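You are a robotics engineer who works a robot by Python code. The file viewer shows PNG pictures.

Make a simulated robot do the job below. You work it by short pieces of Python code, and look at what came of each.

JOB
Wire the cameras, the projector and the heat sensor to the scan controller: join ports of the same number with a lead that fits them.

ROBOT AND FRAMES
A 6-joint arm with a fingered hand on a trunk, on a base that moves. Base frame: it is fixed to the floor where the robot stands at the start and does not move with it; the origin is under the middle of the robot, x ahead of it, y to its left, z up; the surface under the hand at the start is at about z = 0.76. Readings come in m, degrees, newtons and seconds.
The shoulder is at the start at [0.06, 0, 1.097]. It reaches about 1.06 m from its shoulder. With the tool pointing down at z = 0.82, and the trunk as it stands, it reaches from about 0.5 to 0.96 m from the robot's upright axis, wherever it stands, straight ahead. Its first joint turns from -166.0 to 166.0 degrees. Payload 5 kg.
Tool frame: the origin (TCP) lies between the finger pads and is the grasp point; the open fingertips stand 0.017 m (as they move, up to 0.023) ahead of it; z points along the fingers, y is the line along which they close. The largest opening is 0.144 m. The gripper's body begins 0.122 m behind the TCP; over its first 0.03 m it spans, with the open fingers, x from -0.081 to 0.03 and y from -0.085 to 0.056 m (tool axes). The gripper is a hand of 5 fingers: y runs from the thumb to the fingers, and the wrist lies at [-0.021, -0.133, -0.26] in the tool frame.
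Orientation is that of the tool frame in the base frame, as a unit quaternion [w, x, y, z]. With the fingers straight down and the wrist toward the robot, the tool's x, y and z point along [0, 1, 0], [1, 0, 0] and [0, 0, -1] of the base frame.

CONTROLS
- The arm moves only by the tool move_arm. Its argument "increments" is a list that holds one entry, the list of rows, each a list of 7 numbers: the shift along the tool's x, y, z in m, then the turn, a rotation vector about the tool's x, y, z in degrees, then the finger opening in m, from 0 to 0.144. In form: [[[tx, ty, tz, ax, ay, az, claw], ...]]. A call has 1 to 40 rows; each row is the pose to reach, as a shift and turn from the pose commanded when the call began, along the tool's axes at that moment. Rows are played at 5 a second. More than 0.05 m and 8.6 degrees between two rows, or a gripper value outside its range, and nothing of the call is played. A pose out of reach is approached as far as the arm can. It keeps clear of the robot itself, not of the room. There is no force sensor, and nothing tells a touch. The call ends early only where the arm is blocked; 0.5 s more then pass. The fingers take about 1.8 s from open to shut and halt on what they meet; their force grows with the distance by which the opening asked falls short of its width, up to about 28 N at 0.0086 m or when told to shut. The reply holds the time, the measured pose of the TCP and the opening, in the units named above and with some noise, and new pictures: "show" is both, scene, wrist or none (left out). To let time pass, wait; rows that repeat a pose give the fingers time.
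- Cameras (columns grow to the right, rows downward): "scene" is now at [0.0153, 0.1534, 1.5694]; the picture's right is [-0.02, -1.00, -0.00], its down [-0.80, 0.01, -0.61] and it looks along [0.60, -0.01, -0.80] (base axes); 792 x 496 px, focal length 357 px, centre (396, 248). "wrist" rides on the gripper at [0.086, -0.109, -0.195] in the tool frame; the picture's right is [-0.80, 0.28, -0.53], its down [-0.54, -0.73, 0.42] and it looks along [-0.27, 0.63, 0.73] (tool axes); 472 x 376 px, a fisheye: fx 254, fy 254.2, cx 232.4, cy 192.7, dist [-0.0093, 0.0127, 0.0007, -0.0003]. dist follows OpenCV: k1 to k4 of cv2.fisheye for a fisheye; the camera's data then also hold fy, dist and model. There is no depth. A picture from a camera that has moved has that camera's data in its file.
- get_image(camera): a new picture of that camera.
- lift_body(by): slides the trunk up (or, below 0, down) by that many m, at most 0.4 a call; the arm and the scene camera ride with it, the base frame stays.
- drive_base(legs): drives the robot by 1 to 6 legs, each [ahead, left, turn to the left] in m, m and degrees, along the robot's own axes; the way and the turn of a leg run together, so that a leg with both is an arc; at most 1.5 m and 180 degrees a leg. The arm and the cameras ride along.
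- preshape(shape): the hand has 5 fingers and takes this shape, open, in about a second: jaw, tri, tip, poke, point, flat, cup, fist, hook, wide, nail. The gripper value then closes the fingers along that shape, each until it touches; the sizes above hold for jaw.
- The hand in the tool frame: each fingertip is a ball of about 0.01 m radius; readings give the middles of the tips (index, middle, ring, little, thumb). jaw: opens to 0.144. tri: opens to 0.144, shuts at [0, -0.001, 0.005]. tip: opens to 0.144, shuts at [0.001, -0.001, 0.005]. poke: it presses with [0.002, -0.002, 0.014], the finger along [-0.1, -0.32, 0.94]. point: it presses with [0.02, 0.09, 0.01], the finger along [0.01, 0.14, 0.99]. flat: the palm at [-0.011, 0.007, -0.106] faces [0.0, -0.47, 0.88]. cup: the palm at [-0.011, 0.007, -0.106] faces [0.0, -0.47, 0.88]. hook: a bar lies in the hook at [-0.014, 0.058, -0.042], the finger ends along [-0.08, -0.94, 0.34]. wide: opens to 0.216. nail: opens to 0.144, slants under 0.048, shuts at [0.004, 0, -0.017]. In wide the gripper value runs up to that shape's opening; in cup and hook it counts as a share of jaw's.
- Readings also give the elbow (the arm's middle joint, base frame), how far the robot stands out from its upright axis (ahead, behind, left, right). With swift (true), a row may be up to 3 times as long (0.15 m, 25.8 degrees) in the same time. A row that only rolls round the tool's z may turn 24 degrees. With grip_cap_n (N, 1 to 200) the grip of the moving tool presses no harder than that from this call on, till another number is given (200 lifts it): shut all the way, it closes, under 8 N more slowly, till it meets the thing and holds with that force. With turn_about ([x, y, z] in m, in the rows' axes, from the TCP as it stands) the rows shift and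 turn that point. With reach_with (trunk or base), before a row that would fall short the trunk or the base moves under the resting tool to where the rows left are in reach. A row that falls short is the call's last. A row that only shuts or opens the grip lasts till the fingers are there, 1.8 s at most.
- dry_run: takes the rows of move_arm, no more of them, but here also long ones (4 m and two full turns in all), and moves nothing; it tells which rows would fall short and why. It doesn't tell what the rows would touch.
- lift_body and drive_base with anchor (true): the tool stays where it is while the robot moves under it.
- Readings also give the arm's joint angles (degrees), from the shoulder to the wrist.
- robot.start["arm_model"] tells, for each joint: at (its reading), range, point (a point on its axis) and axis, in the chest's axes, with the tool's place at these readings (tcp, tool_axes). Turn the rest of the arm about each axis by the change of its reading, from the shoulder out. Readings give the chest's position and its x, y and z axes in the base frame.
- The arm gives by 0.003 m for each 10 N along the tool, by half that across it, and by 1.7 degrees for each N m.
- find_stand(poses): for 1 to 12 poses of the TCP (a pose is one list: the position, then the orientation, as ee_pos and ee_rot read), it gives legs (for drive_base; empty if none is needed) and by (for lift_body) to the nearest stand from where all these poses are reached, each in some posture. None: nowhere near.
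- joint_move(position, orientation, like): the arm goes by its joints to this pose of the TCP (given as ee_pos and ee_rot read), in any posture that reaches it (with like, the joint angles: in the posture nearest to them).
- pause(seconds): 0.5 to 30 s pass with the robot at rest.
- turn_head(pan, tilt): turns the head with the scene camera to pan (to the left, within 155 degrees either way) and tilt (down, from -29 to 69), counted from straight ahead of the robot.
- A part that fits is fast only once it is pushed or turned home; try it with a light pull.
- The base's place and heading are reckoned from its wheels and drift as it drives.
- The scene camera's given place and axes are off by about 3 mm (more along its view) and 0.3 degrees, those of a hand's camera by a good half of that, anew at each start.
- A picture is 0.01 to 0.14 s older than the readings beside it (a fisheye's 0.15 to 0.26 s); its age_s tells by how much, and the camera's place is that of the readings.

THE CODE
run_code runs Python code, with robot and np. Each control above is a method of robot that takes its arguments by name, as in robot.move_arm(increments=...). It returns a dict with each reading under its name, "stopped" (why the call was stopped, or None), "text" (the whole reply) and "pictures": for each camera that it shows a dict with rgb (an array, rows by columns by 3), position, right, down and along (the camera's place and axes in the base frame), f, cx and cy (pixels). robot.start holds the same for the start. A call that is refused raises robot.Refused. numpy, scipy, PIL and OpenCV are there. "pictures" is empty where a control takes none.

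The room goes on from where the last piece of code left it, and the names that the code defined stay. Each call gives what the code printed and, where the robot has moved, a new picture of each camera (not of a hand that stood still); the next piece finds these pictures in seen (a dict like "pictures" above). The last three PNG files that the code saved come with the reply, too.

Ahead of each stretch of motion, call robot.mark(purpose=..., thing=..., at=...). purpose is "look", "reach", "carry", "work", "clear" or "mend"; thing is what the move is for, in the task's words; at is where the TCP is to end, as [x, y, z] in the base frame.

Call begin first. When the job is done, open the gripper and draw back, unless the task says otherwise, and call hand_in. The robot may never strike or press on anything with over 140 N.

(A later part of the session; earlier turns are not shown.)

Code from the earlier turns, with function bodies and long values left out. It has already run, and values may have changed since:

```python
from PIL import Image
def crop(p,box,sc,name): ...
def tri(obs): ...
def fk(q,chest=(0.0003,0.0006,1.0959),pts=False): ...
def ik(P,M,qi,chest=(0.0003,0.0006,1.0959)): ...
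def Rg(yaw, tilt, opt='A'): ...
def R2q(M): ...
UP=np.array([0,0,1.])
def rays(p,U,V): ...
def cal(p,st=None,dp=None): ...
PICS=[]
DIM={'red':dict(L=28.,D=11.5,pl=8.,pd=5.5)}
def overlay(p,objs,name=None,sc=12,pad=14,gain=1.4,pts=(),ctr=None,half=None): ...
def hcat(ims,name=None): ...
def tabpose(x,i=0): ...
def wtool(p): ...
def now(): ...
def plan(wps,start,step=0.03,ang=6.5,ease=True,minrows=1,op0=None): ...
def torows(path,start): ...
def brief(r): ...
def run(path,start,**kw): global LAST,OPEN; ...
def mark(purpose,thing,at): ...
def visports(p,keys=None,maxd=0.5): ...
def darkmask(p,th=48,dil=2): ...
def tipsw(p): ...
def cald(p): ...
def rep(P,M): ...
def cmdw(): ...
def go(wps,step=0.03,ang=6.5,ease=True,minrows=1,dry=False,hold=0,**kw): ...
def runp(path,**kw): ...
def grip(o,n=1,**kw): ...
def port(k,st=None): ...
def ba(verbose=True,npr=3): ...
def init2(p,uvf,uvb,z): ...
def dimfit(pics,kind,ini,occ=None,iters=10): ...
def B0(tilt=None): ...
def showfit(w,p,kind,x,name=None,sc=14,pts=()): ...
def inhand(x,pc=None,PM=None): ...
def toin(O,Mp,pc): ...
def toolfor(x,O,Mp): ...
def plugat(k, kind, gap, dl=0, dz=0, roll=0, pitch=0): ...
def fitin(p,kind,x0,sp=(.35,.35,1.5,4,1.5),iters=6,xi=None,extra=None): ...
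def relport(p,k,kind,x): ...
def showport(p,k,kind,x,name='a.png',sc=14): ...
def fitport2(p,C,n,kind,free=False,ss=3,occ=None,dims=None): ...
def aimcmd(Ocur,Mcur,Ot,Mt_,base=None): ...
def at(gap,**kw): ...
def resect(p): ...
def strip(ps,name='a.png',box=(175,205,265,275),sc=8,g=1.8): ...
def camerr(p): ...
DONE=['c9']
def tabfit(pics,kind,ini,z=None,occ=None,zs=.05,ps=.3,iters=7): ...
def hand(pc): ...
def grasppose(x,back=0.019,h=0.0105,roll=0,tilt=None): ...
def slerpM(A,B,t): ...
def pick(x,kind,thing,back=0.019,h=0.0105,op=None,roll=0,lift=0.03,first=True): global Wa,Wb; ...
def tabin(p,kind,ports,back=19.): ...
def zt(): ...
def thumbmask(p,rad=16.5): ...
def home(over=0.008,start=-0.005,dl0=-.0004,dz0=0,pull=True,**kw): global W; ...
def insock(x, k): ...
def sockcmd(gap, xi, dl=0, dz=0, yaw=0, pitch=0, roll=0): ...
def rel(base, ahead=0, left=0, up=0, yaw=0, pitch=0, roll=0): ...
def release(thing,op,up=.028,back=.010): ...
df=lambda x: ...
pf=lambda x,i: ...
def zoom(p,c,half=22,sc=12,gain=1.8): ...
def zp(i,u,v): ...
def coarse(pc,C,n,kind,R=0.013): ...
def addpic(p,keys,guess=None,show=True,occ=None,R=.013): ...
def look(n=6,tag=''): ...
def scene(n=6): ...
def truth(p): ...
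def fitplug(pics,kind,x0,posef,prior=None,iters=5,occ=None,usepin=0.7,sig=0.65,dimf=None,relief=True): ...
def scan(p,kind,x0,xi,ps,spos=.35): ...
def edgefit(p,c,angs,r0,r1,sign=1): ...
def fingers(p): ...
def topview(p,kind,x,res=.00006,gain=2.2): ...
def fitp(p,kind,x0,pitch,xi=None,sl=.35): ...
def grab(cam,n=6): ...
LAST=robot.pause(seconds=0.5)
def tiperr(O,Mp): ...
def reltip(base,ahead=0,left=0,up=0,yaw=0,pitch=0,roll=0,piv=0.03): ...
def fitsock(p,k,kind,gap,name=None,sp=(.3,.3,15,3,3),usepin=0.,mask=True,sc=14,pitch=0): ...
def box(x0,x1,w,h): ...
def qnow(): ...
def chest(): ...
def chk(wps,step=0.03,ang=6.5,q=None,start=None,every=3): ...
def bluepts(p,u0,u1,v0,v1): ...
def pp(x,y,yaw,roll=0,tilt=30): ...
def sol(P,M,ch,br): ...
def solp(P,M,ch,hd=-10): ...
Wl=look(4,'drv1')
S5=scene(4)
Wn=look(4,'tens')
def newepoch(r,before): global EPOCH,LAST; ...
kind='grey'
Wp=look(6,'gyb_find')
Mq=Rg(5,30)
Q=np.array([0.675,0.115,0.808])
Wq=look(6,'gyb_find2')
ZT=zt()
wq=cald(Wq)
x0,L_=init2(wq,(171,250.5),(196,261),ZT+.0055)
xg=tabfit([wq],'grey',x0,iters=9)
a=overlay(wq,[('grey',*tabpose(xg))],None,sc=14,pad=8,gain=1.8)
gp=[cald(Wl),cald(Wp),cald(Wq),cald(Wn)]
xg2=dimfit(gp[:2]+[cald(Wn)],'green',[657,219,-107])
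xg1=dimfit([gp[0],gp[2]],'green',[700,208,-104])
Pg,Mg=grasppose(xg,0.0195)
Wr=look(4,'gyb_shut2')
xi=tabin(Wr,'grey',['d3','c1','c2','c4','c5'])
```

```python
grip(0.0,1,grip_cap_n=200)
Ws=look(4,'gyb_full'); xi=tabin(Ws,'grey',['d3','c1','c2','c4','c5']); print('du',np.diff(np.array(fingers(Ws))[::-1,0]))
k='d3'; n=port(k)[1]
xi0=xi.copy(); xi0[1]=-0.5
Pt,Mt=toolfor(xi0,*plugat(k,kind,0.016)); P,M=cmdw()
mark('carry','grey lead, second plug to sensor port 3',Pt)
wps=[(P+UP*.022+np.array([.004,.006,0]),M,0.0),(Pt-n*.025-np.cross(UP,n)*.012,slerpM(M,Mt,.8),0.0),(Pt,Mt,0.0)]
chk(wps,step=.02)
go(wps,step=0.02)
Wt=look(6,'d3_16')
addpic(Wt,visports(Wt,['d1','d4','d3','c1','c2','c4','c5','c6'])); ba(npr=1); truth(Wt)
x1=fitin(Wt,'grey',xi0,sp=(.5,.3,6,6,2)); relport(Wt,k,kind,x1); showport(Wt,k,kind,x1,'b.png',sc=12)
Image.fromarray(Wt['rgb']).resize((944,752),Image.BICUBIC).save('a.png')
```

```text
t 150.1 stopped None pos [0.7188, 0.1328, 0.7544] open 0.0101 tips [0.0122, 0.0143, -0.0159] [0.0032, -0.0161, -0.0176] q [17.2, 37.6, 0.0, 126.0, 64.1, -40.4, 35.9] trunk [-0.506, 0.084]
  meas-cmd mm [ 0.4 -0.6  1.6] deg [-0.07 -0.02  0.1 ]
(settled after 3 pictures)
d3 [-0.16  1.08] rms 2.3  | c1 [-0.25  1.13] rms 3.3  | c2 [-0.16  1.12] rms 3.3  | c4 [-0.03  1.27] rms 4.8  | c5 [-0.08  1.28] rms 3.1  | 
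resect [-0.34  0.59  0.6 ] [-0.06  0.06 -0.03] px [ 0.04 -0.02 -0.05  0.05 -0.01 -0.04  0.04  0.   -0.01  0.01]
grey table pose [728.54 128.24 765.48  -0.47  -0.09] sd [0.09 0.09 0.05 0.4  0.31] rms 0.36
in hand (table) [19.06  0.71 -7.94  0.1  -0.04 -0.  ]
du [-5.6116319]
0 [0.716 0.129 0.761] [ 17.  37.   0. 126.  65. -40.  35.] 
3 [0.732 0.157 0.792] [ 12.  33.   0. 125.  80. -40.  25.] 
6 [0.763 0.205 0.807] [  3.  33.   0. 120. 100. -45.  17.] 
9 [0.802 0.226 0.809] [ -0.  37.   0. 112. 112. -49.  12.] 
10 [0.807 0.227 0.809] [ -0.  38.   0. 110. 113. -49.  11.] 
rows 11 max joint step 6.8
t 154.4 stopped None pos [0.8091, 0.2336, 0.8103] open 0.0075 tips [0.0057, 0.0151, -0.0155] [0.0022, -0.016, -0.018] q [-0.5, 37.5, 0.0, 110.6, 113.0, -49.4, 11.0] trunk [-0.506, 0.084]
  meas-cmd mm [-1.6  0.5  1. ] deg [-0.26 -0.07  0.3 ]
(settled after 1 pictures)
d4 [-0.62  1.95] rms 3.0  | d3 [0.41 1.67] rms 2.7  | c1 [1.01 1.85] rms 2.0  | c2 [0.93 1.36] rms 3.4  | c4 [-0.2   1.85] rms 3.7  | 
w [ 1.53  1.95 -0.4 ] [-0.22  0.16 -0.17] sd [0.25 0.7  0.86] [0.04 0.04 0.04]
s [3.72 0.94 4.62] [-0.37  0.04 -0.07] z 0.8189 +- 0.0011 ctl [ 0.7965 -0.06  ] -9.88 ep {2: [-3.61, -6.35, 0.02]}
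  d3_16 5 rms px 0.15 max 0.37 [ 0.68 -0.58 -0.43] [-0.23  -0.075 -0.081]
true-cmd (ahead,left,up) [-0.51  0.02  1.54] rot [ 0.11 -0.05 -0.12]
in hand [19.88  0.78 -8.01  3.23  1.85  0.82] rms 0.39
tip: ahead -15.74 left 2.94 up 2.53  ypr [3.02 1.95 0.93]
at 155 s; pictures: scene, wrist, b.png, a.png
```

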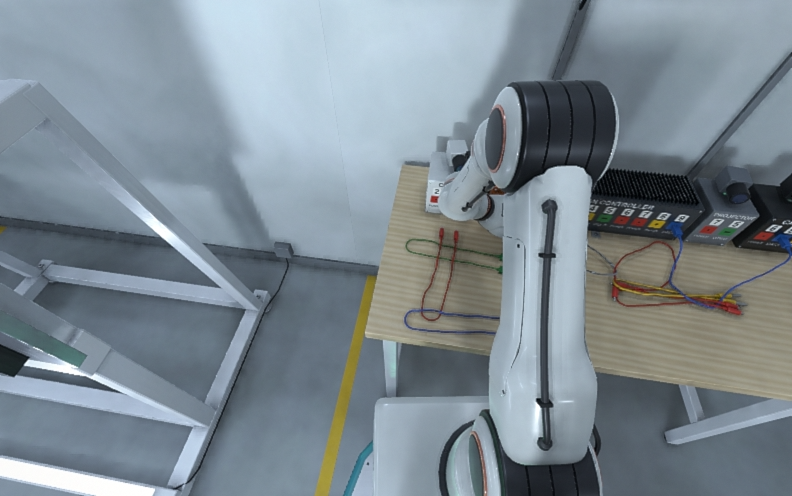

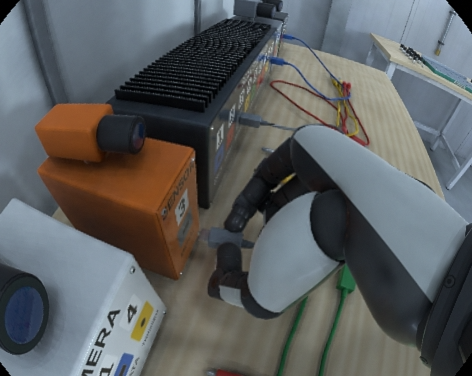

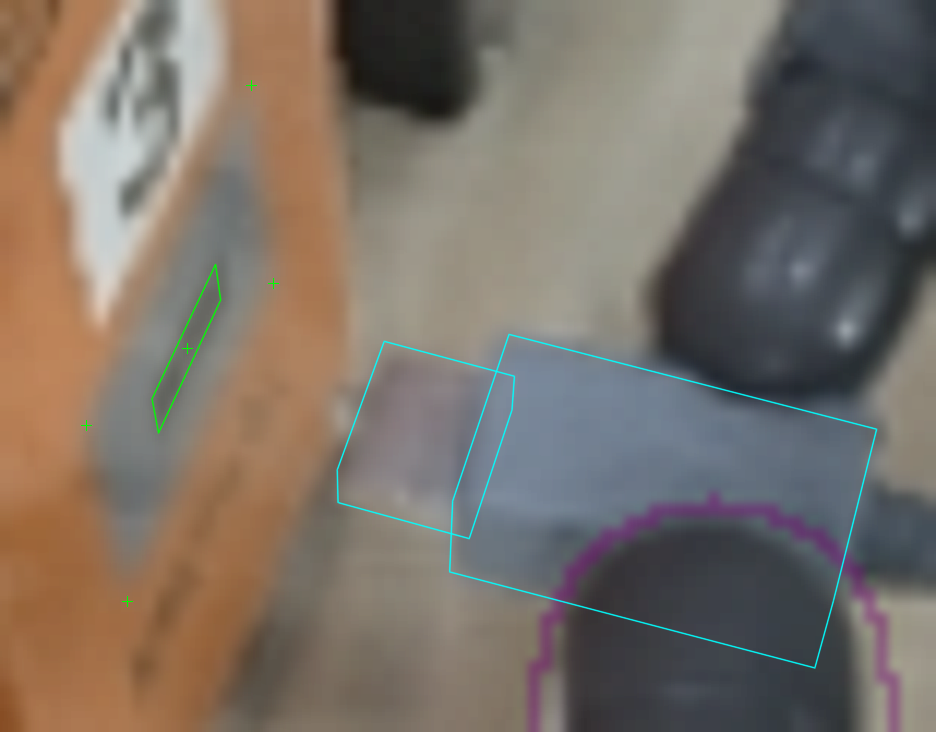

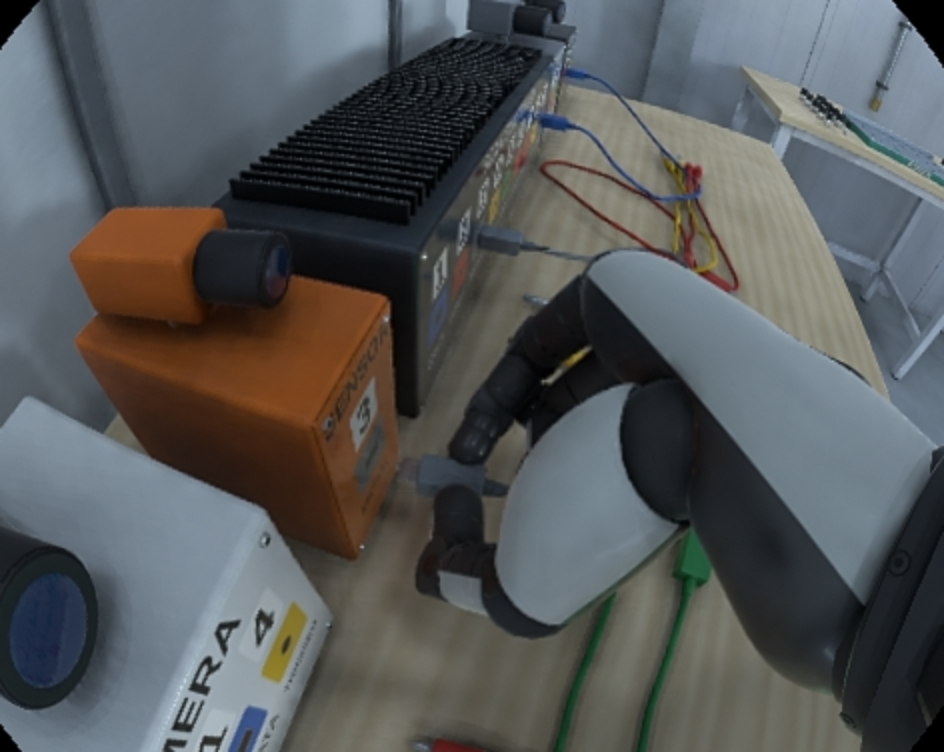

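```python
for W_ in (Wr,Ws,Wt):
    xx=fitin(W_,'grey',np.array([19,0.3,-7.6,0,0,0.]),sp=(2,.05,20,20,.5),iters=8); c_,ci_=fingers(W_); print(W_['tag'],'thumb',c_.round(2),'index',ci_.round(2))
for pt in (-2,0,2,4): fitp(Wt,'grey',np.array([19.5,0.3,-7.6,2,0,0.]),pt,sl=3)
hcat([topview(Ws,'grey',fitp(Ws,'grey',np.array([19.5,0.3,-7.6,0,0,0.]),0,sl=3)),topview(Wt,'grey',x1)],'a.png');
strip([Wr,Ws,Wt],'b.png',box=(193,212,262,262),sc=7,g=2.0);
```

```text
in hand [19.15  0.3  -7.6   3.5   3.88  0.  ] rms 0.28
gyb_shut2 thumb [226.19 254.1 ] index [233.72 223.49]
in hand [18.92  0.82 -7.6  -0.08 -1.25  0.07] rms 0.36
gyb_full thumb [228.72 253.09] index [234.33 223.67]
in hand [20.01  1.17 -7.6   5.2   6.4   0.05] rms 0.35
d3_16 thumb [228.48 253.7 ] index [233.12 223.64]
in hand [19.73  1.16 -7.6   0.44 -2.    0.37] rms 0.34 du -4.64
in hand [19.75  1.12 -7.6   1.87  0.    0.35] rms 0.34 du -4.64
in hand [19.79  1.13 -7.6   2.96  2.    0.36] rms 0.34 du -4.64
in hand [19.89  1.16 -7.6   3.93  4.    0.33] rms 0.34 du -4.64
in hand [18.95  0.88 -7.6   0.5  -0.    0.5 ] rms 0.36 du -5.61
at 155 s; pictures: a.png, b.png
```

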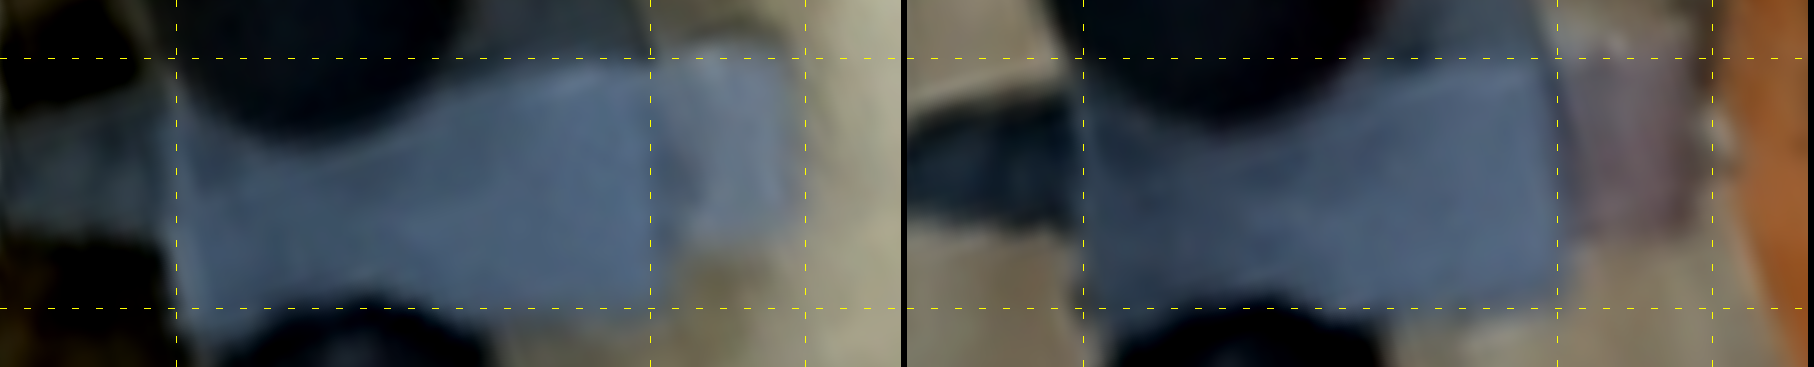

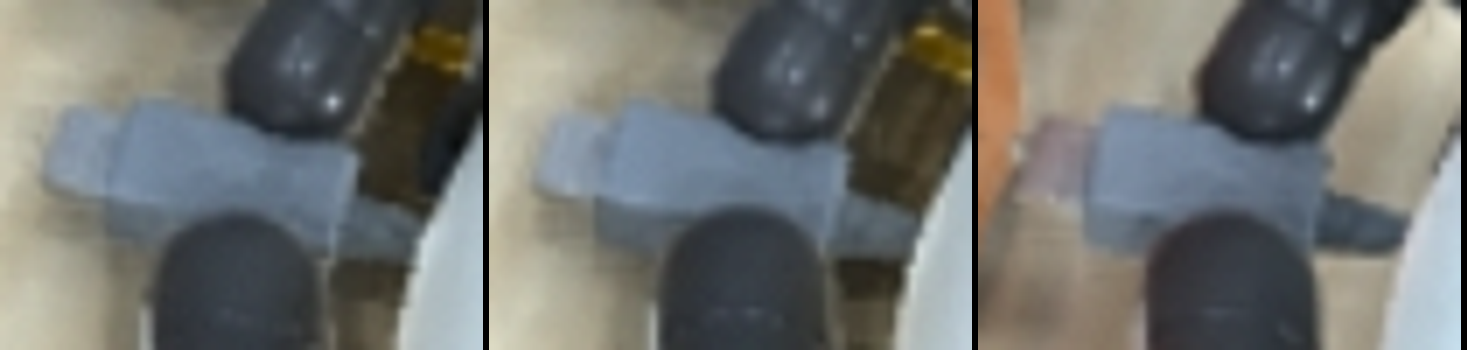

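```python
x1=fitp(Wt,'grey',np.array([19.5,0.9,-7.5,2,0,0.]),1.0,sl=3)
O,Mp=relport(Wt,k,kind,x1); REF=(O,Mp,cmdw())
P,M=at(0.003,dl=-0.0002)
mark('work','grey lead, plug into sensor port 3',P)
go([(P,M,0.0)],step=0.007)
Wu=look(6,'d3_3')
addpic(Wu,['d4','d3','c1','c2']); resect(Wu); truth(Wu)
x2=fitp(Wu,'grey',x1,1.0,sl=3); relport(Wu,k,kind,x2); showport(Wu,k,kind,x2,'b.png',sc=14)
```

```text
in hand [19.75  1.2  -7.5   2.37  1.    0.36] rms 0.34 du -4.64
tip: ahead -15.83 left 2.92 up 2.61  ypr [2.16 1.1  0.46]
t 155.9 stopped None pos [0.822, 0.2296, 0.8072] open 0.0075 tips [0.0057, 0.0151, -0.0155] [0.0022, -0.016, -0.018] q [-0.6, 39.8, 0.0, 106.3, 118.6, -51.6, 7.5] trunk [-0.506, 0.084]
  meas-cmd mm [-0.6  1.   0.1] deg [ 0.14 -0.1   0.2 ]
d4 [0.25 0.24] rms 2.9  | d3 [0.39 0.16] rms 3.2  | c1 [-0.17  0.22] rms 3.5  | c2 [-3.98 -1.78] rms 4.3  | 
resect [ 0.57 -1.36  0.66] [-0.32 -0.16 -0.08] px [-0.07  0.06  0.11 -0.13  0.19 -0.09 -0.26  0.19]
true-cmd (ahead,left,up) [-0.89  0.18  0.03] rot [ 0.62 -0.04  0.23]
in hand [19.49  1.14 -7.5   3.29  1.    0.86] rms 0.35 du -5.23
tip: ahead -3.69 left 0.58 up -1.52  ypr [ 1.28 -0.02  1.03]
at 156 s; pictures: scene, wrist, b.png
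```

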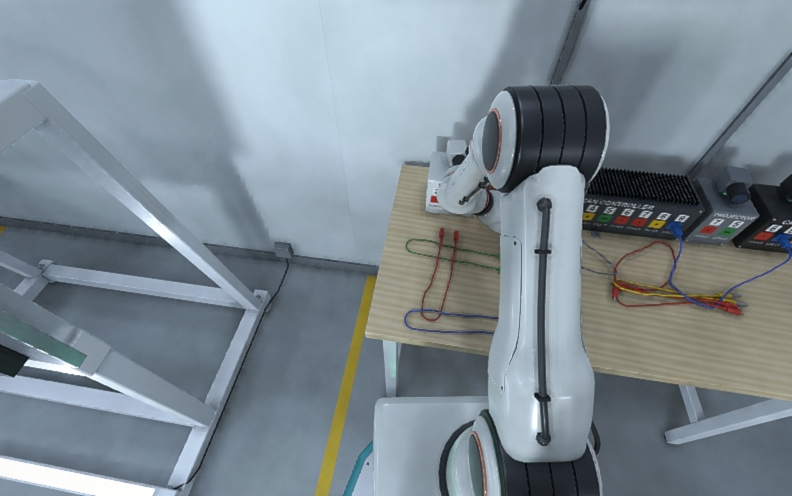

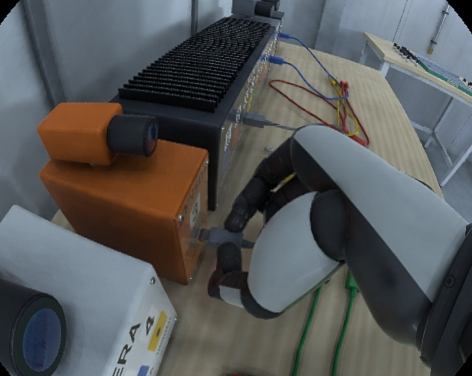

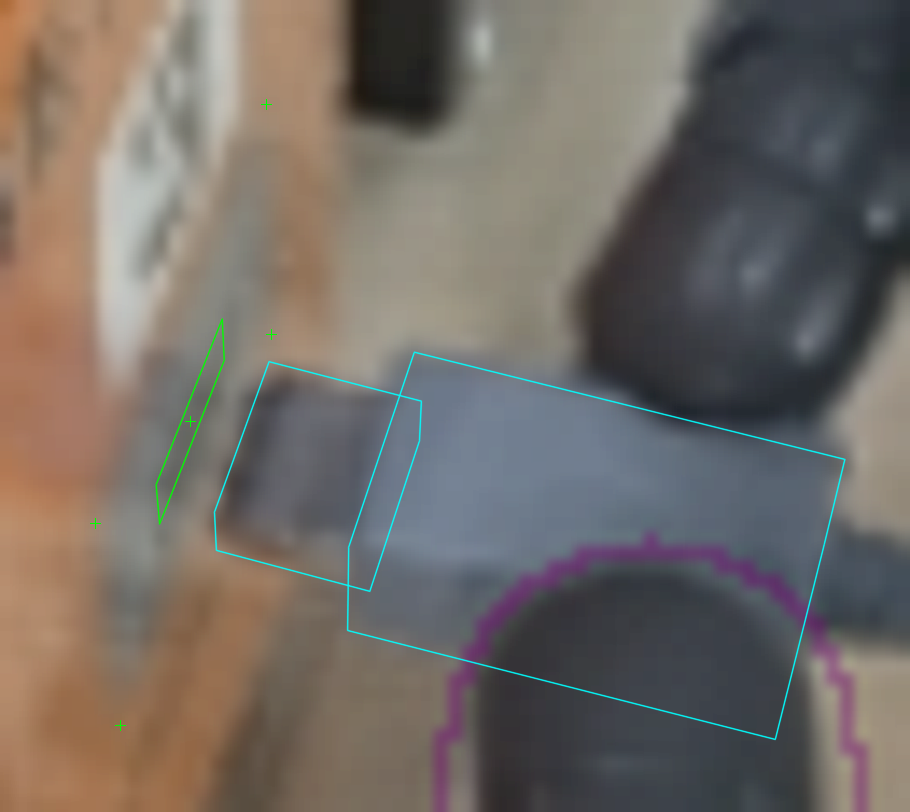

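```python
Bq=rel(cmdw(),ahead=1.0,left=-0.6,up=1.3)
P,M=rel(Bq,ahead=6.5,left=0.3)
go([(*Bq,0.0),(P,M,0.0)],step=0.003)
Wv=look(6,'d3_in'); camerr(Wv)
addpic(Wv,['d4','d3']); resect(Wv); truth(Wv)
x3=fitp(Wv,'grey',x2,0.0,sl=3); relport(Wv,k,kind,x3)
strip([Wu,Wv],'b.png',box=(180,205,260,270),sc=9)
```

```text
t 157.4 stopped None pos [0.8273, 0.2267, 0.809] open 0.0084 tips [0.009, 0.0137, -0.0151] [0.0022, -0.016, -0.018] q [-0.4, 40.4, 0.0, 104.7, 119.9, -52.2, 6.4] trunk [-0.506, 0.084]
  meas-cmd mm [-2.7 -0.3  0.6] deg [ 0.07  0.02 -0.41]
cam-cmd: ahead -2.5 left -0.5 up 0.4 rot [ 0.19 -0.   -0.29]
d4 [-0.72 -7.18] rms 3.4  | d3 [-4.09 -6.87] rms 4.5  | 
resect [-0.85 -0.02  0.21] [-0.02 -0.1   0.1 ] px [-0.01 -0.01  0.    0.02]
true-cmd (ahead,left,up) [-1.21 -0.31  0.16] rot [ 0.24 -0.1  -0.3 ]
in hand [18.47  0.77 -7.51  4.83 -0.    1.05] rms 0.35 du -4.10
tip: ahead 2.45 left -0.16 up -0.56  ypr [ 2.28 -0.96  0.86]
at 158 s; pictures: scene, wrist, b.png
```

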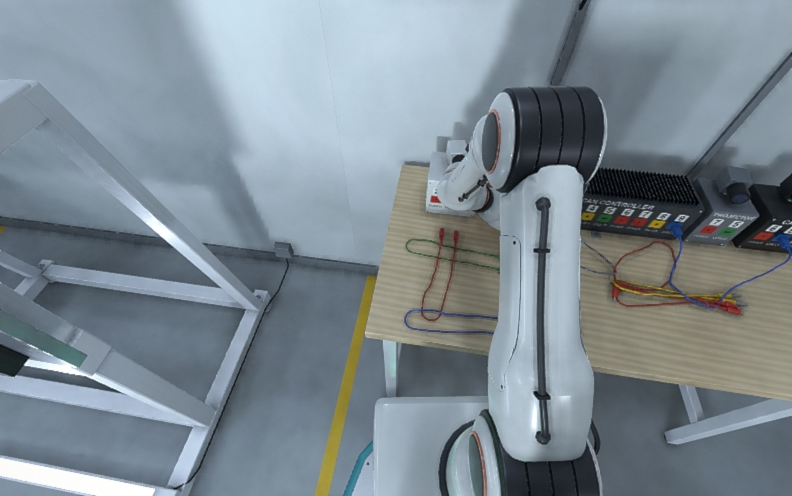

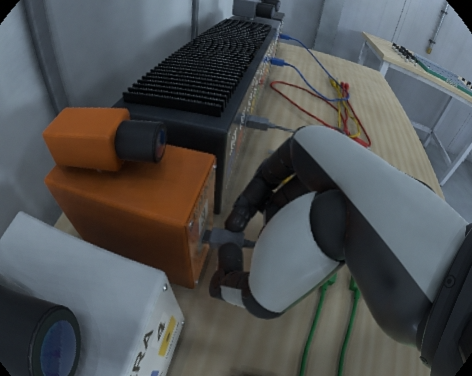

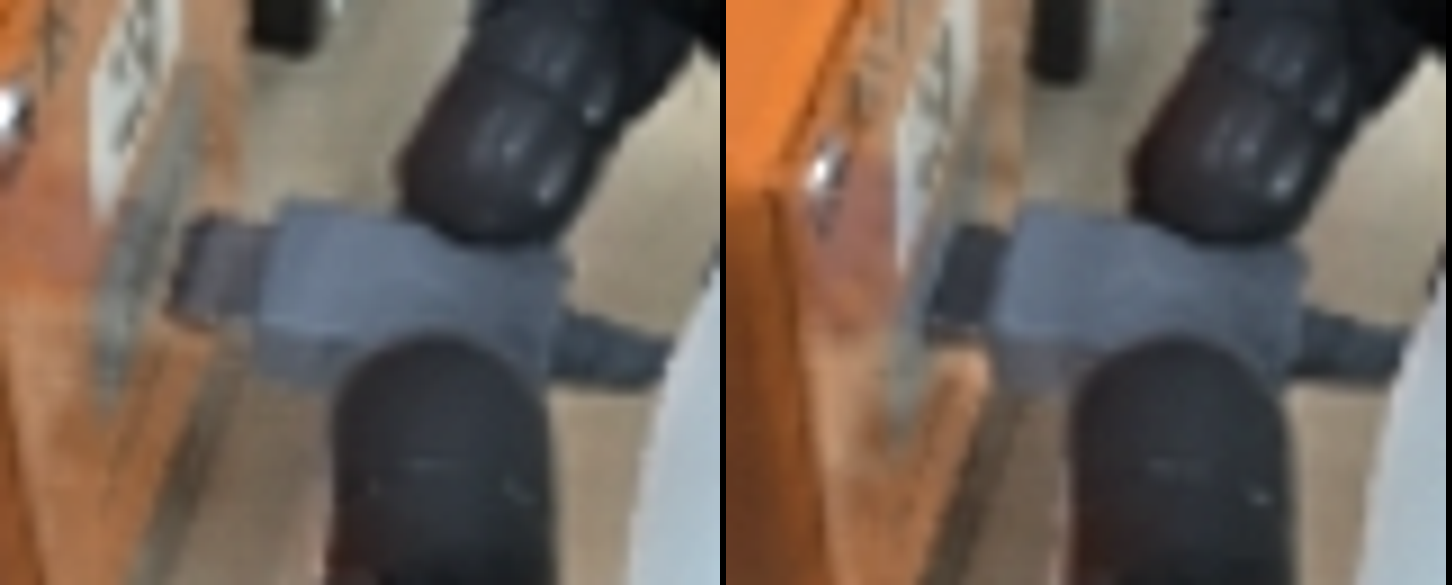

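```python
PICS[:]=[q for q in PICS if q is not Wv and q is not Wu]
showport(Wv,k,kind,x3,'b.png',sc=18)
crop(Wv,(140,130,260,300),6,'a.png')
```

```text
at 158 s; pictures: b.png, a.png
```

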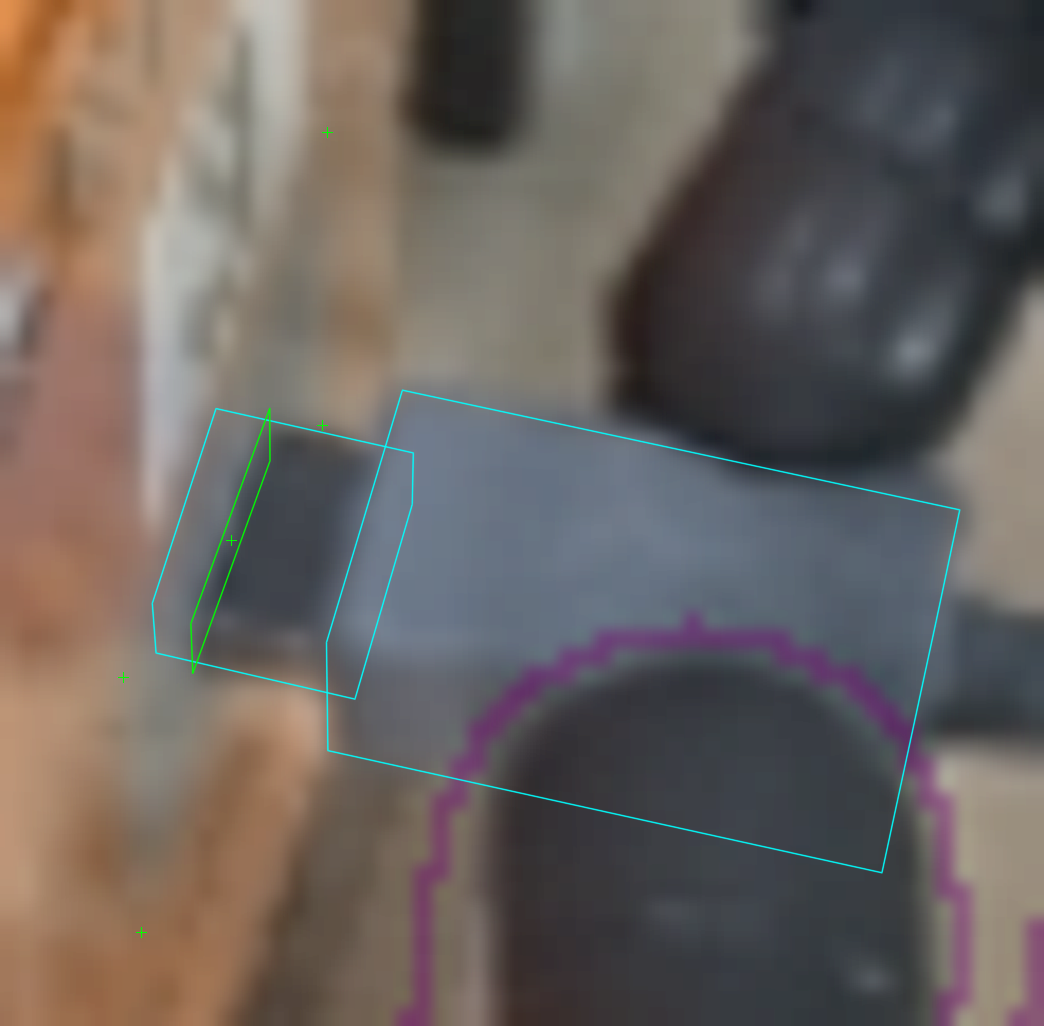

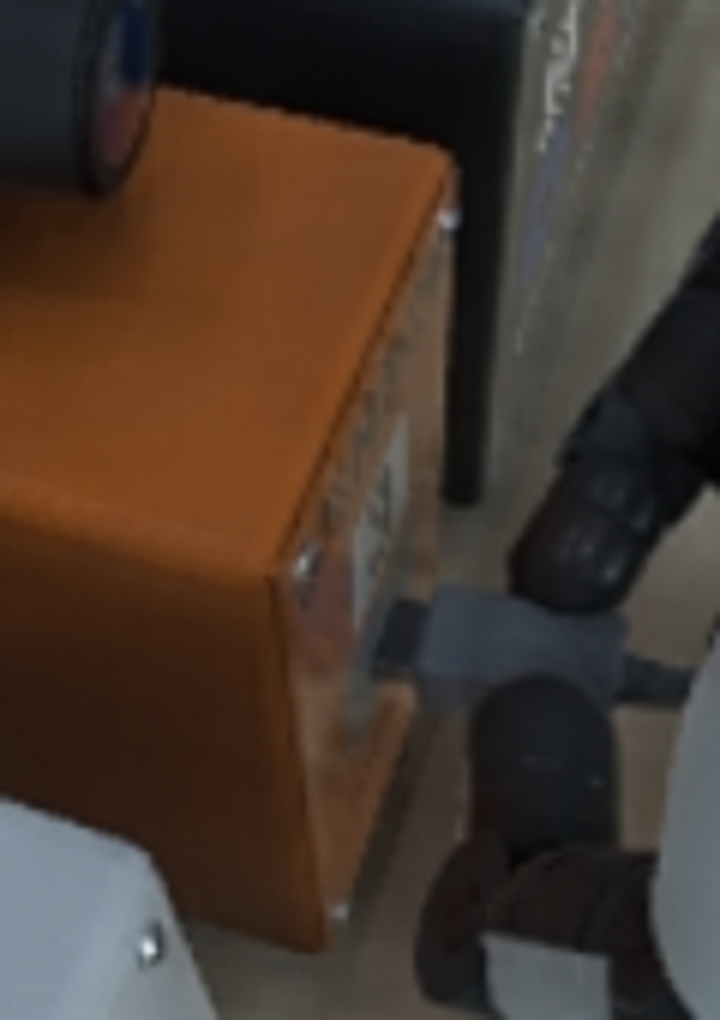

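```python
P,M=rel(cmdw(),ahead=7.5,left=2.2,up=0.0,yaw=-2.5)
go([(P,M,0.0)],step=0.004)
Ww=look(6,'d3_in2'); camerr(Ww)
x4,im=fitsock(Ww,k,kind,1.0,'a.png')
strip([Wv,Ww],'b.png',box=(180,205,260,270),sc=9)
```

```text
t 158.4 stopped None pos [0.8322, 0.2264, 0.808] open 0.0081 tips [0.006, 0.015, -0.0142] [0.0014, -0.016, -0.0185] q [-1.0, 41.9, 0.0, 101.9, 123.9, -54.8, 6.1] trunk [-0.506, 0.084]
  meas-cmd mm [-5.4 -1.3 -0.4] deg [-0.02  0.04 -0.33]
cam-cmd: ahead -5.3 left -1.8 up 1.3 rot [ 0.03 -0.03 -0.33]
socket: gap,left,up,ypr [ 3.57 -0.35  0.09  2.4  -1.66  3.79] | hole-pinch line yaw 4.5 pitch -5.2 dist 22.0 | in hand [18.4  0.1 -7.9  7.5 -0.6  4.1] du -2.2
at 158 s; pictures: scene, wrist, a.png, b.png
```

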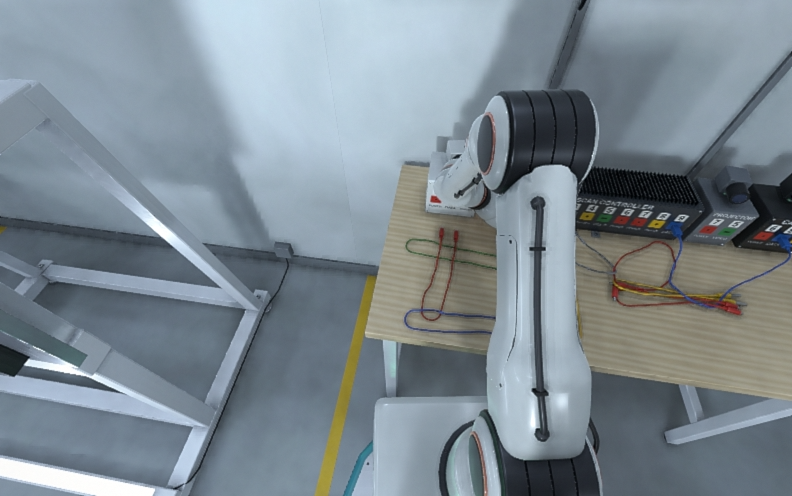

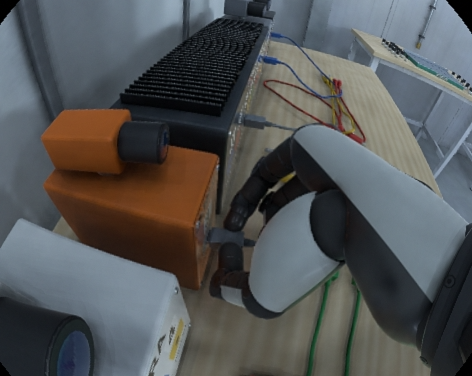

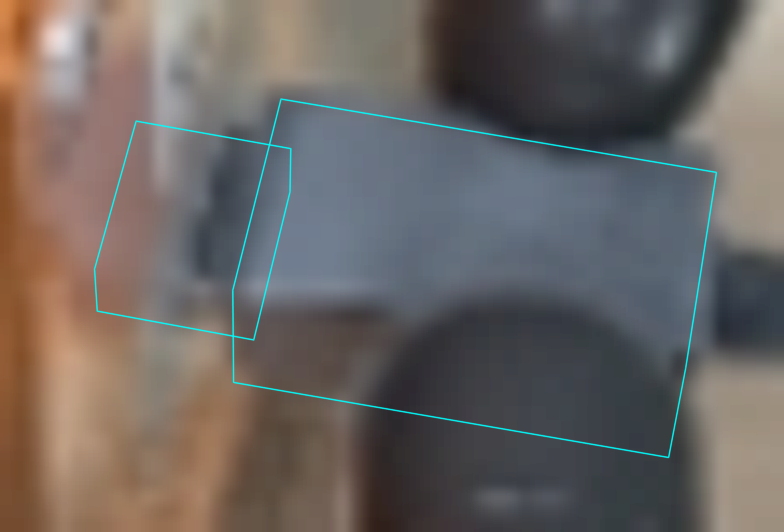

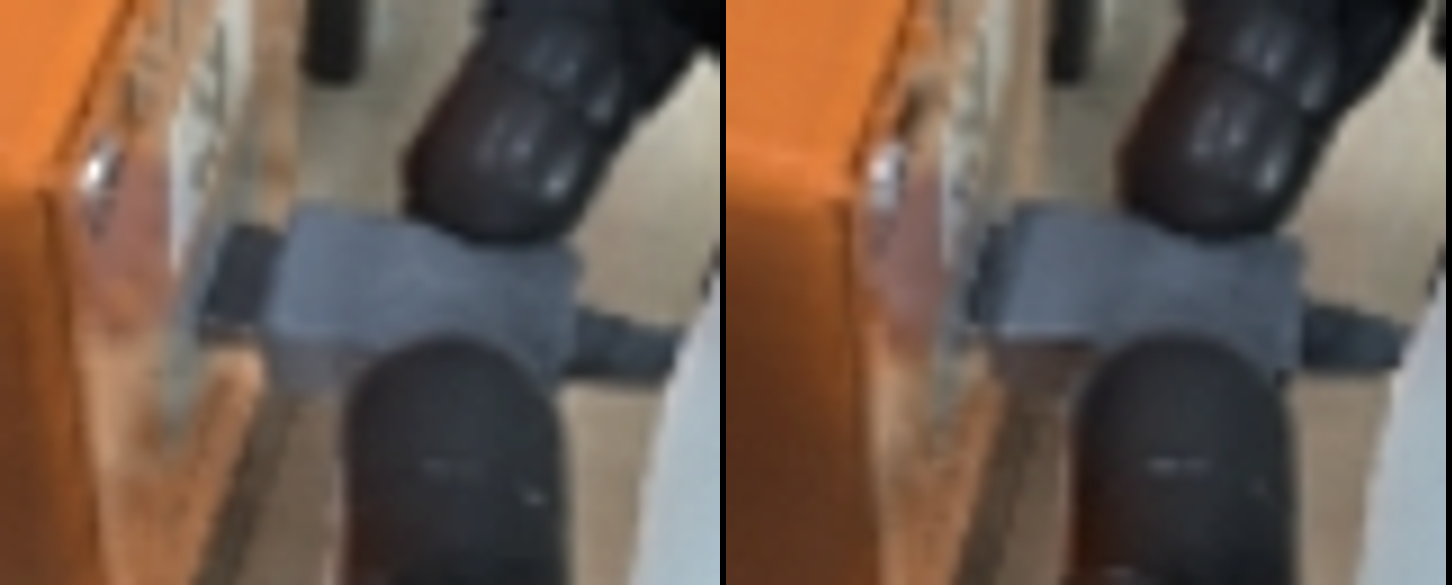

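```python
P,M=rel(cmdw(),ahead=5.0,left=2.4,up=0.0,yaw=-1.5)
go([(P,M,0.0)],step=0.004)
Wx=look(6,'d3_in3'); camerr(Wx)
x4,im=fitsock(Wx,k,kind,0.5,'a.png')
strip([Ww,Wx],'b.png',box=(180,205,260,270),sc=9)
```

```text
t 159.3 stopped None pos [0.8367, 0.2291, 0.8086] open 0.0082 tips [0.006, 0.015, -0.0142] [0.0002, -0.0158, -0.018] q [-1.4, 42.9, 0.0, 100.1, 126.3, -56.7, 6.1] trunk [-0.506, 0.084]
  meas-cmd mm [-6.2  0.   0.2] deg [-0.06  0.24 -0.39]
cam-cmd: ahead -6.8 left -2.2 up 1.0 rot [-0.12  0.09 -0.44]
socket: gap,left,up,ypr [ 0.45 -0.01  0.02 -5.18 -4.9   0.78] | hole-pinch line yaw -1.1 pitch -5.0 dist 18.5 | in hand [18.   0.9 -6.6  1.6 -3.8  1.4] du -3.0
at 159 s; pictures: scene, wrist, a.png, b.png
```

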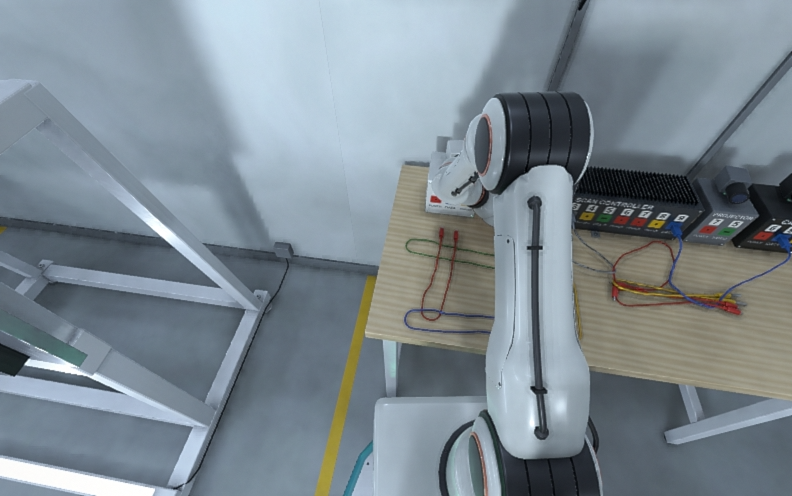

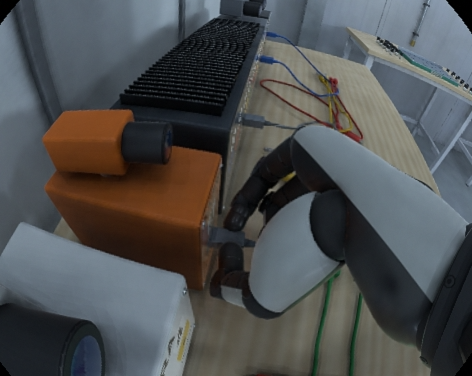

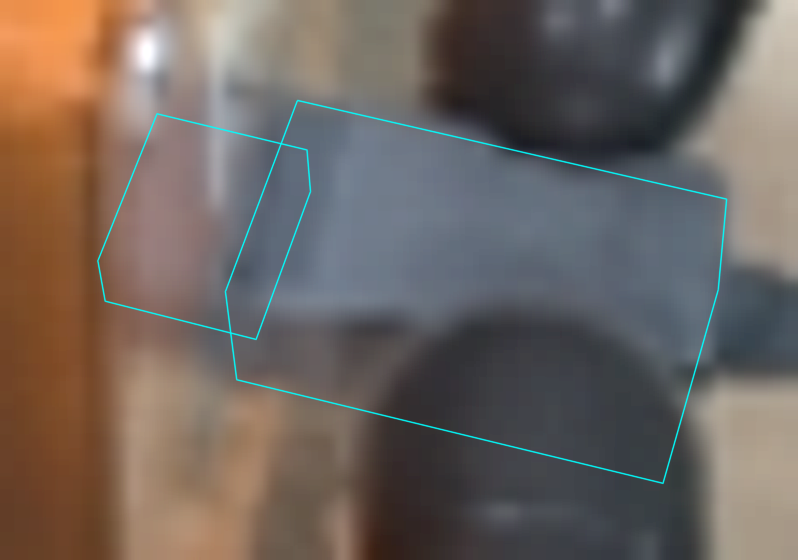

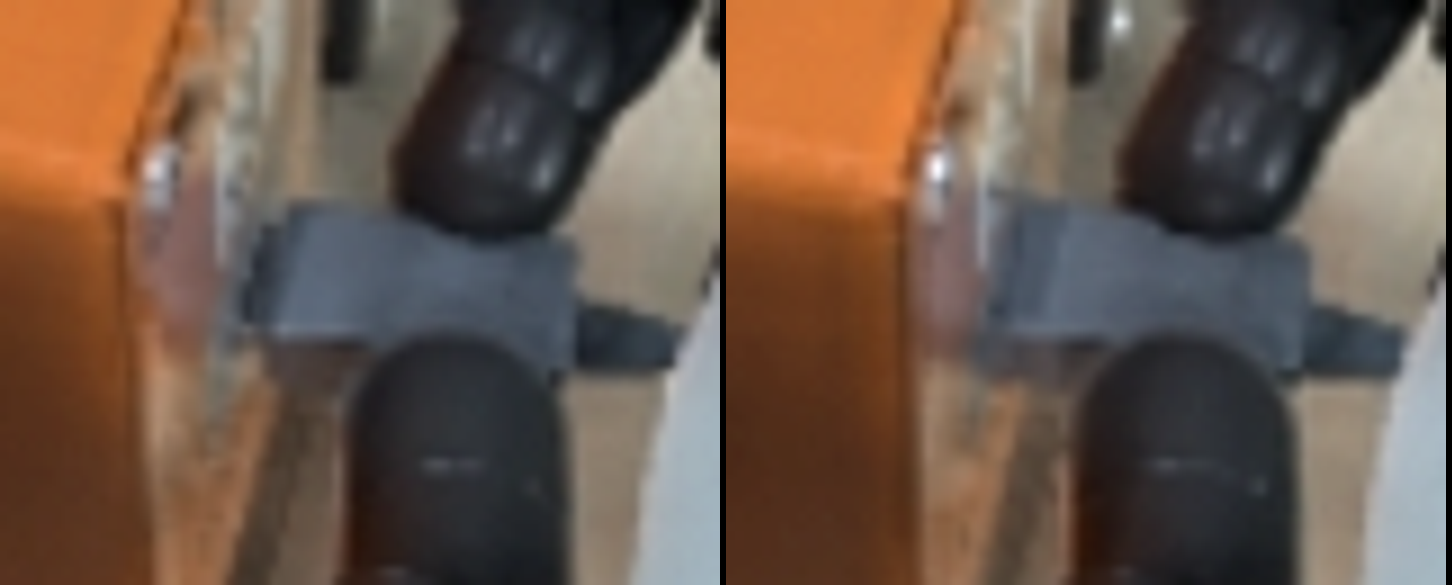

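```python
e0=np.array(LAST['ee_pos'])
P,M=rel(cmdw(),ahead=2.0,left=0.4); go([(P,M,0.0)])
Wy=look(4,'d3_home'); camerr(Wy); print('advance',(np.array(LAST['ee_pos'])-e0)@n*1e3)
P,M=rel(cmdw(),ahead=-11.5,left=-3.2,up=0.3,yaw=1.5)
mark('work','grey lead, light pull at sensor port 3',P)
go([(P,M,0.0)],step=0.006,grip_cap_n=3)
Wz=look(4,'d3_pull'); camerr(Wz)
strip([Wy,Wz],'b.png',box=(180,205,260,270),sc=9)
```

```text
t 159.7 stopped None pos [0.8357, 0.2293, 0.8099] open 0.0089 tips [0.006, 0.015, -0.0142] [0.0, -0.0149, -0.0186] q [-1.4, 43.1, 0.0, 99.8, 126.6, -56.8, 5.9] trunk [-0.506, 0.084]
  meas-cmd mm [-9.2  0.2  1.5] deg [-0.06  0.24 -0.39]
cam-cmd: ahead -8.2 left -2.2 up 0.8 rot [-0.05  0.05 -0.47]
advance -1.0194841290227061
t 160.5 stopped None pos [0.8338, 0.2278, 0.8097] open 0.0085 tips [0.0046, 0.0147, -0.0151] [0.0011, -0.0169, -0.0179] q [-1.2, 41.8, 0.0, 101.9, 123.9, -55.1, 6.3] trunk [-0.506, 0.084]
  meas-cmd mm [ 0.7 -0.3  1. ] deg [-0.27  0.07 -0.27]
cam-cmd: ahead 1.1 left 0.2 up 1.4 rot [-0.1   0.02 -0.3 ]
at 160 s; pictures: scene, wrist, b.png
```

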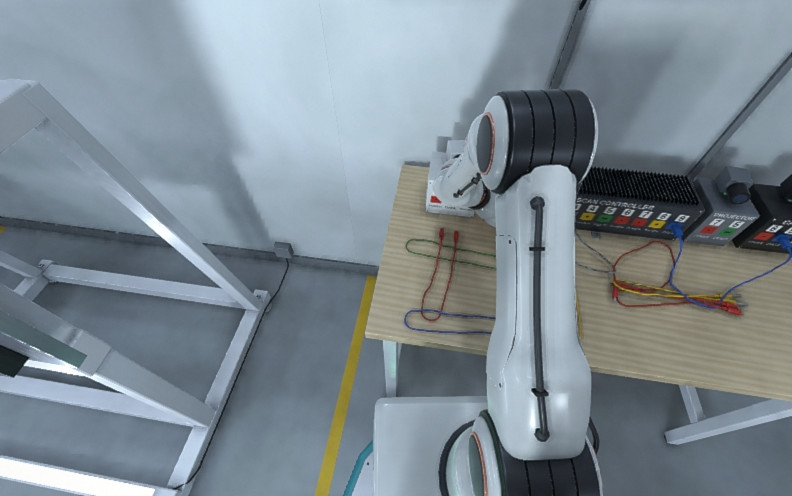

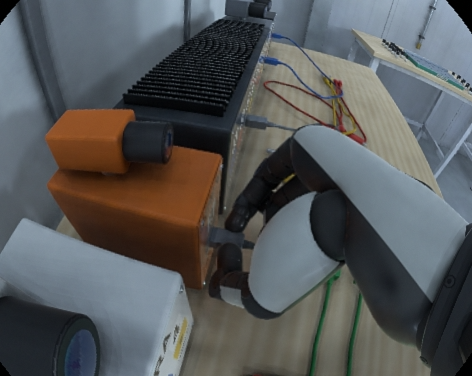

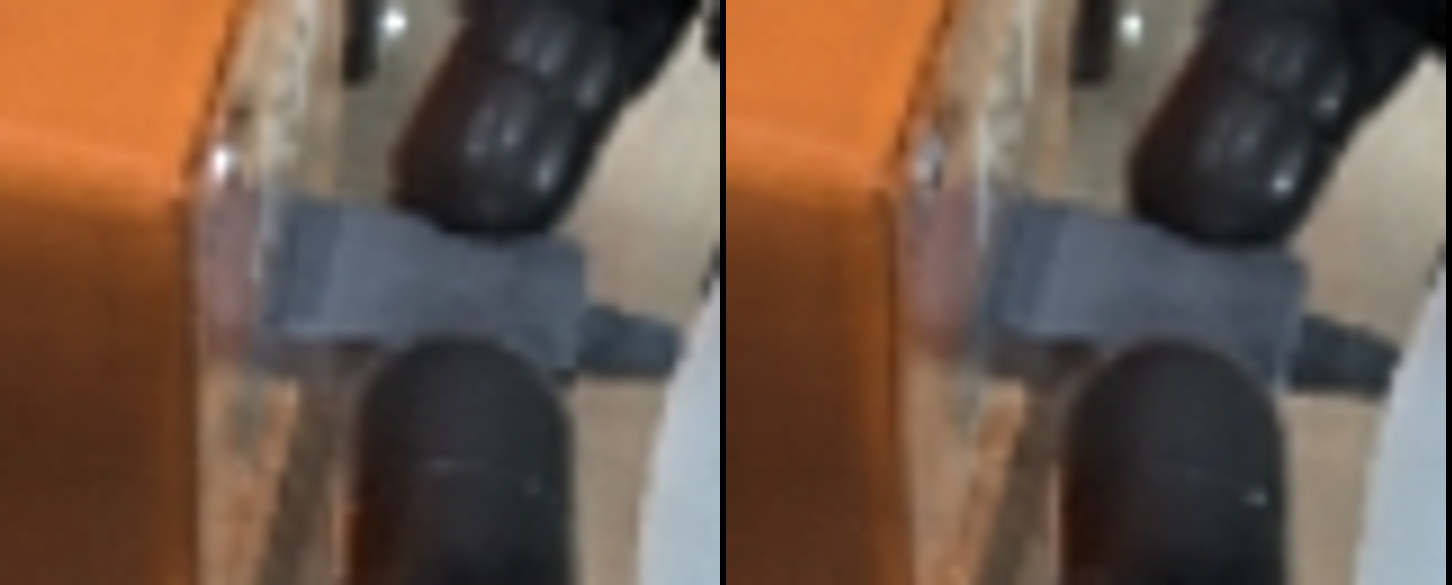

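```python
DONE.append('d3')
print('lens camL',tri([(cald(Wn),66,118),(cald(Wt),23,318)]) if False else '')
def tri2(obs):
    A=np.zeros((3,3));b=np.zeros(3)
    for p,u,v in obs:
        d=rays(p,np.array([[u]],float),np.array([[v]],float))[0,0]; d=d/np.linalg.norm(d); Q=np.eye(3)-np.outer(d,d); A+=Q; b+=Q@p['position']
    return np.linalg.solve(A,b)
print('camL lens',tri2([(cald(Wn),66,118),(cald(Wt),23,318)]).round(3))
print('sensor lens',tri2([(cald(Wn),201,89),(cald(Wt),139,134),(cald(Wp),129,85)]).round(3))
print('camL top front right corner',tri2([(cald(Wn),133,141),(cald(Wt),131,254)]).round(3))
print('camL head top',tri2([(cald(Wn),77,62),(cal(S5),466,143)]).round(3))
ch=(0.127,0.382,0.88)
for nm,x_,yw in (('g2',[656.4,219.3],-108.8),('g2',[656.4,219.3],-98),('g1',[698.7,207.8],-106.8),('g1',[698.7,207.8],-92)):
    P,M=grasppose([*x_,765,yw,0],0.019)
    q,e=ik(P,M,[5,50,0,70,-70,135,150],ch); _,_,pts=fk(q,ch,True)
    print(nm,yw,q.round(0),round(e,4),[p_.round(3).tolist() for p_ in pts[2:]],'wrist',(P+M@[-.021,-.133,-.26]).round(3),'cam',(P+M@[.086,-.109,-.195]).round(3))
```

```text
lens camL 
camL lens [0.89  0.343 0.919]
sensor lens [0.875 0.209 0.914]
camL top front right corner [0.857 0.288 0.891]
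camL head top [0.971 0.321 0.943]
g2 -108.8 [  5.  42.   0.  75. -66. 137. 154.] 0.0 [[0.451, 0.361, 1.117], [0.585, 0.35, 1.093], [0.834, 0.33, 0.968], [0.785, 0.317, 0.919]] wrist [0.833 0.33  0.968] cam [0.77  0.219 0.965]
g2 -98 [  2.  38.   0.  82. -66. 128. 153.] 0.0 [[0.434, 0.374, 1.136], [0.567, 0.37, 1.105], [0.81, 0.361, 0.968], [0.764, 0.339, 0.919]] wrist [0.809 0.361 0.968] cam [0.768 0.24  0.965]
g1 -106.8 [  5.  49.   0.  63. -75. 146. 144.] 0.0 [[0.478, 0.358, 1.083], [0.614, 0.347, 1.071], [0.872, 0.325, 0.968], [0.824, 0.31, 0.919]] wrist [0.872 0.324 0.968] cam [0.812 0.212 0.965]
g1 -92 [  2.  42.   0.  75. -71. 130. 147.] 0.0 [[0.452, 0.376, 1.117], [0.587, 0.372, 1.093], [0.836, 0.365, 0.968], [0.793, 0.339, 0.919]] wrist [0.836 0.365 0.968] cam [0.808 0.241 0.965]
at 160 s; pictures: none, as the robot has not moved
```

```python
xg2=tabfit([cald(Wl),cald(Wp),cald(Wn)],'green',[656.4,219.3,-108.8]); xg1=tabfit([cald(Wl),cald(Wq)],'green',[698.7,207.8,-106.8])
chN=np.array(LAST['chest position']); print(chN)
P,M=cmdw(); Ps=P+UP*.075-n*.09; 
qs,e=ik(*rep(Ps,M),qnow(),chN); print(qs.round(0),e)
DZ=0.215
xs=xg2.copy(); xs[3]=-100
Pe,Me=grasppose(xs,0.045,h=0.065); Pe2=Pe+UP*DZ
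qe,e=ik(*rep(Pe2,Me),[5,40,0,80,-66,128,153],chN); print(qe.round(0),e)
for t in np.linspace(0,1,11):
    q=qs+(qe-qs)*t; P_,M_,pts=fk(q,chN,True); print('%.1f'%t,P_.round(3),'z axis',M_[:,2].round(2),'cam',(P_+M_@[.086,-.109,-.195]).round(3),'wrist',pts[4].round(3),'off line %.3f'%np.linalg.norm(np.cross(P_-Ps,(Pe2-Ps)/np.linalg.norm(Pe2-Ps))))
print(robot.find_stand(poses=[[*rep(Pe,Me)[0].tolist(),*np.array(R2q(rep(Pe,Me)[1])).tolist()]])['text'])
```

```text
green table pose [ 656.35  219.31  765.45 -108.89   -0.16] sd [0.03 0.03 0.05 0.1  0.25] rms 0.47
green table pose [ 698.87  208.02  765.47 -106.59   -0.03] sd [0.04 0.03 0.06 0.12 0.25] rms 0.49
[0.1304 0.3894 1.0962]
[ -3.  23.   0. 121. 125. -56.   7.] 1.1983453633214858e-09
[  0.  36.   0.  77. -74. 142. 145.] 4.36628295925552e-13
0.0 [0.744 0.244 0.884] z axis [ 0.47 -0.13 -0.87] cam [0.754 0.356 1.095] wrist [0.639 0.411 1.1  ] off line 0.007
0.1 [0.852 0.304 0.915] z axis [ 0.72  0.11 -0.68] cam [0.78  0.367 1.134] wrist [0.662 0.41  1.111] off line 0.132
0.2 [0.916 0.385 0.945] z axis [ 0.78  0.38 -0.49] cam [0.804 0.376 1.156] wrist [0.684 0.408 1.123] off line 0.236
0.3 [0.933 0.463 0.96 ] z axis [ 0.71  0.6  -0.37] cam [0.829 0.385 1.161] wrist [0.705 0.406 1.136] off line 0.306
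0.4 [0.914 0.52  0.956] z axis [ 0.57  0.74 -0.34] cam [0.853 0.394 1.151] wrist [0.726 0.404 1.149] off line 0.339
0.5 [0.872 0.541 0.938] z axis [ 0.44  0.79 -0.42] cam [0.868 0.398 1.13 ] wrist [0.745 0.402 1.162] off line 0.335
0.6 [0.821 0.522 0.916] z axis [ 0.33  0.75 -0.58] cam [0.87  0.386 1.108] wrist [0.763 0.399 1.177] off line 0.296
0.7 [0.771 0.467 0.907] z axis [ 0.23  0.58 -0.78] cam [0.858 0.354 1.099] wrist [0.78  0.397 1.191] off line 0.230
0.8 [0.728 0.392 0.921] z axis [ 0.14  0.28 -0.95] cam [0.836 0.31  1.118] wrist [0.795 0.394 1.206] off line 0.148
0.9 [0.693 0.317 0.963] z axis [ 0.04 -0.11 -0.99] cam [0.808 0.275 1.168] wrist [0.81  0.391 1.221] off line 0.067
1.0 [0.666 0.265 1.022] z axis [-0.09 -0.49 -0.87] cam [0.777 0.268 1.234] wrist [0.823 0.388 1.237] off line 0.007
legs: [[0.075, -0.075, 0.0]]
by: 0.0
at 160 s; pictures: scene, wrist
```

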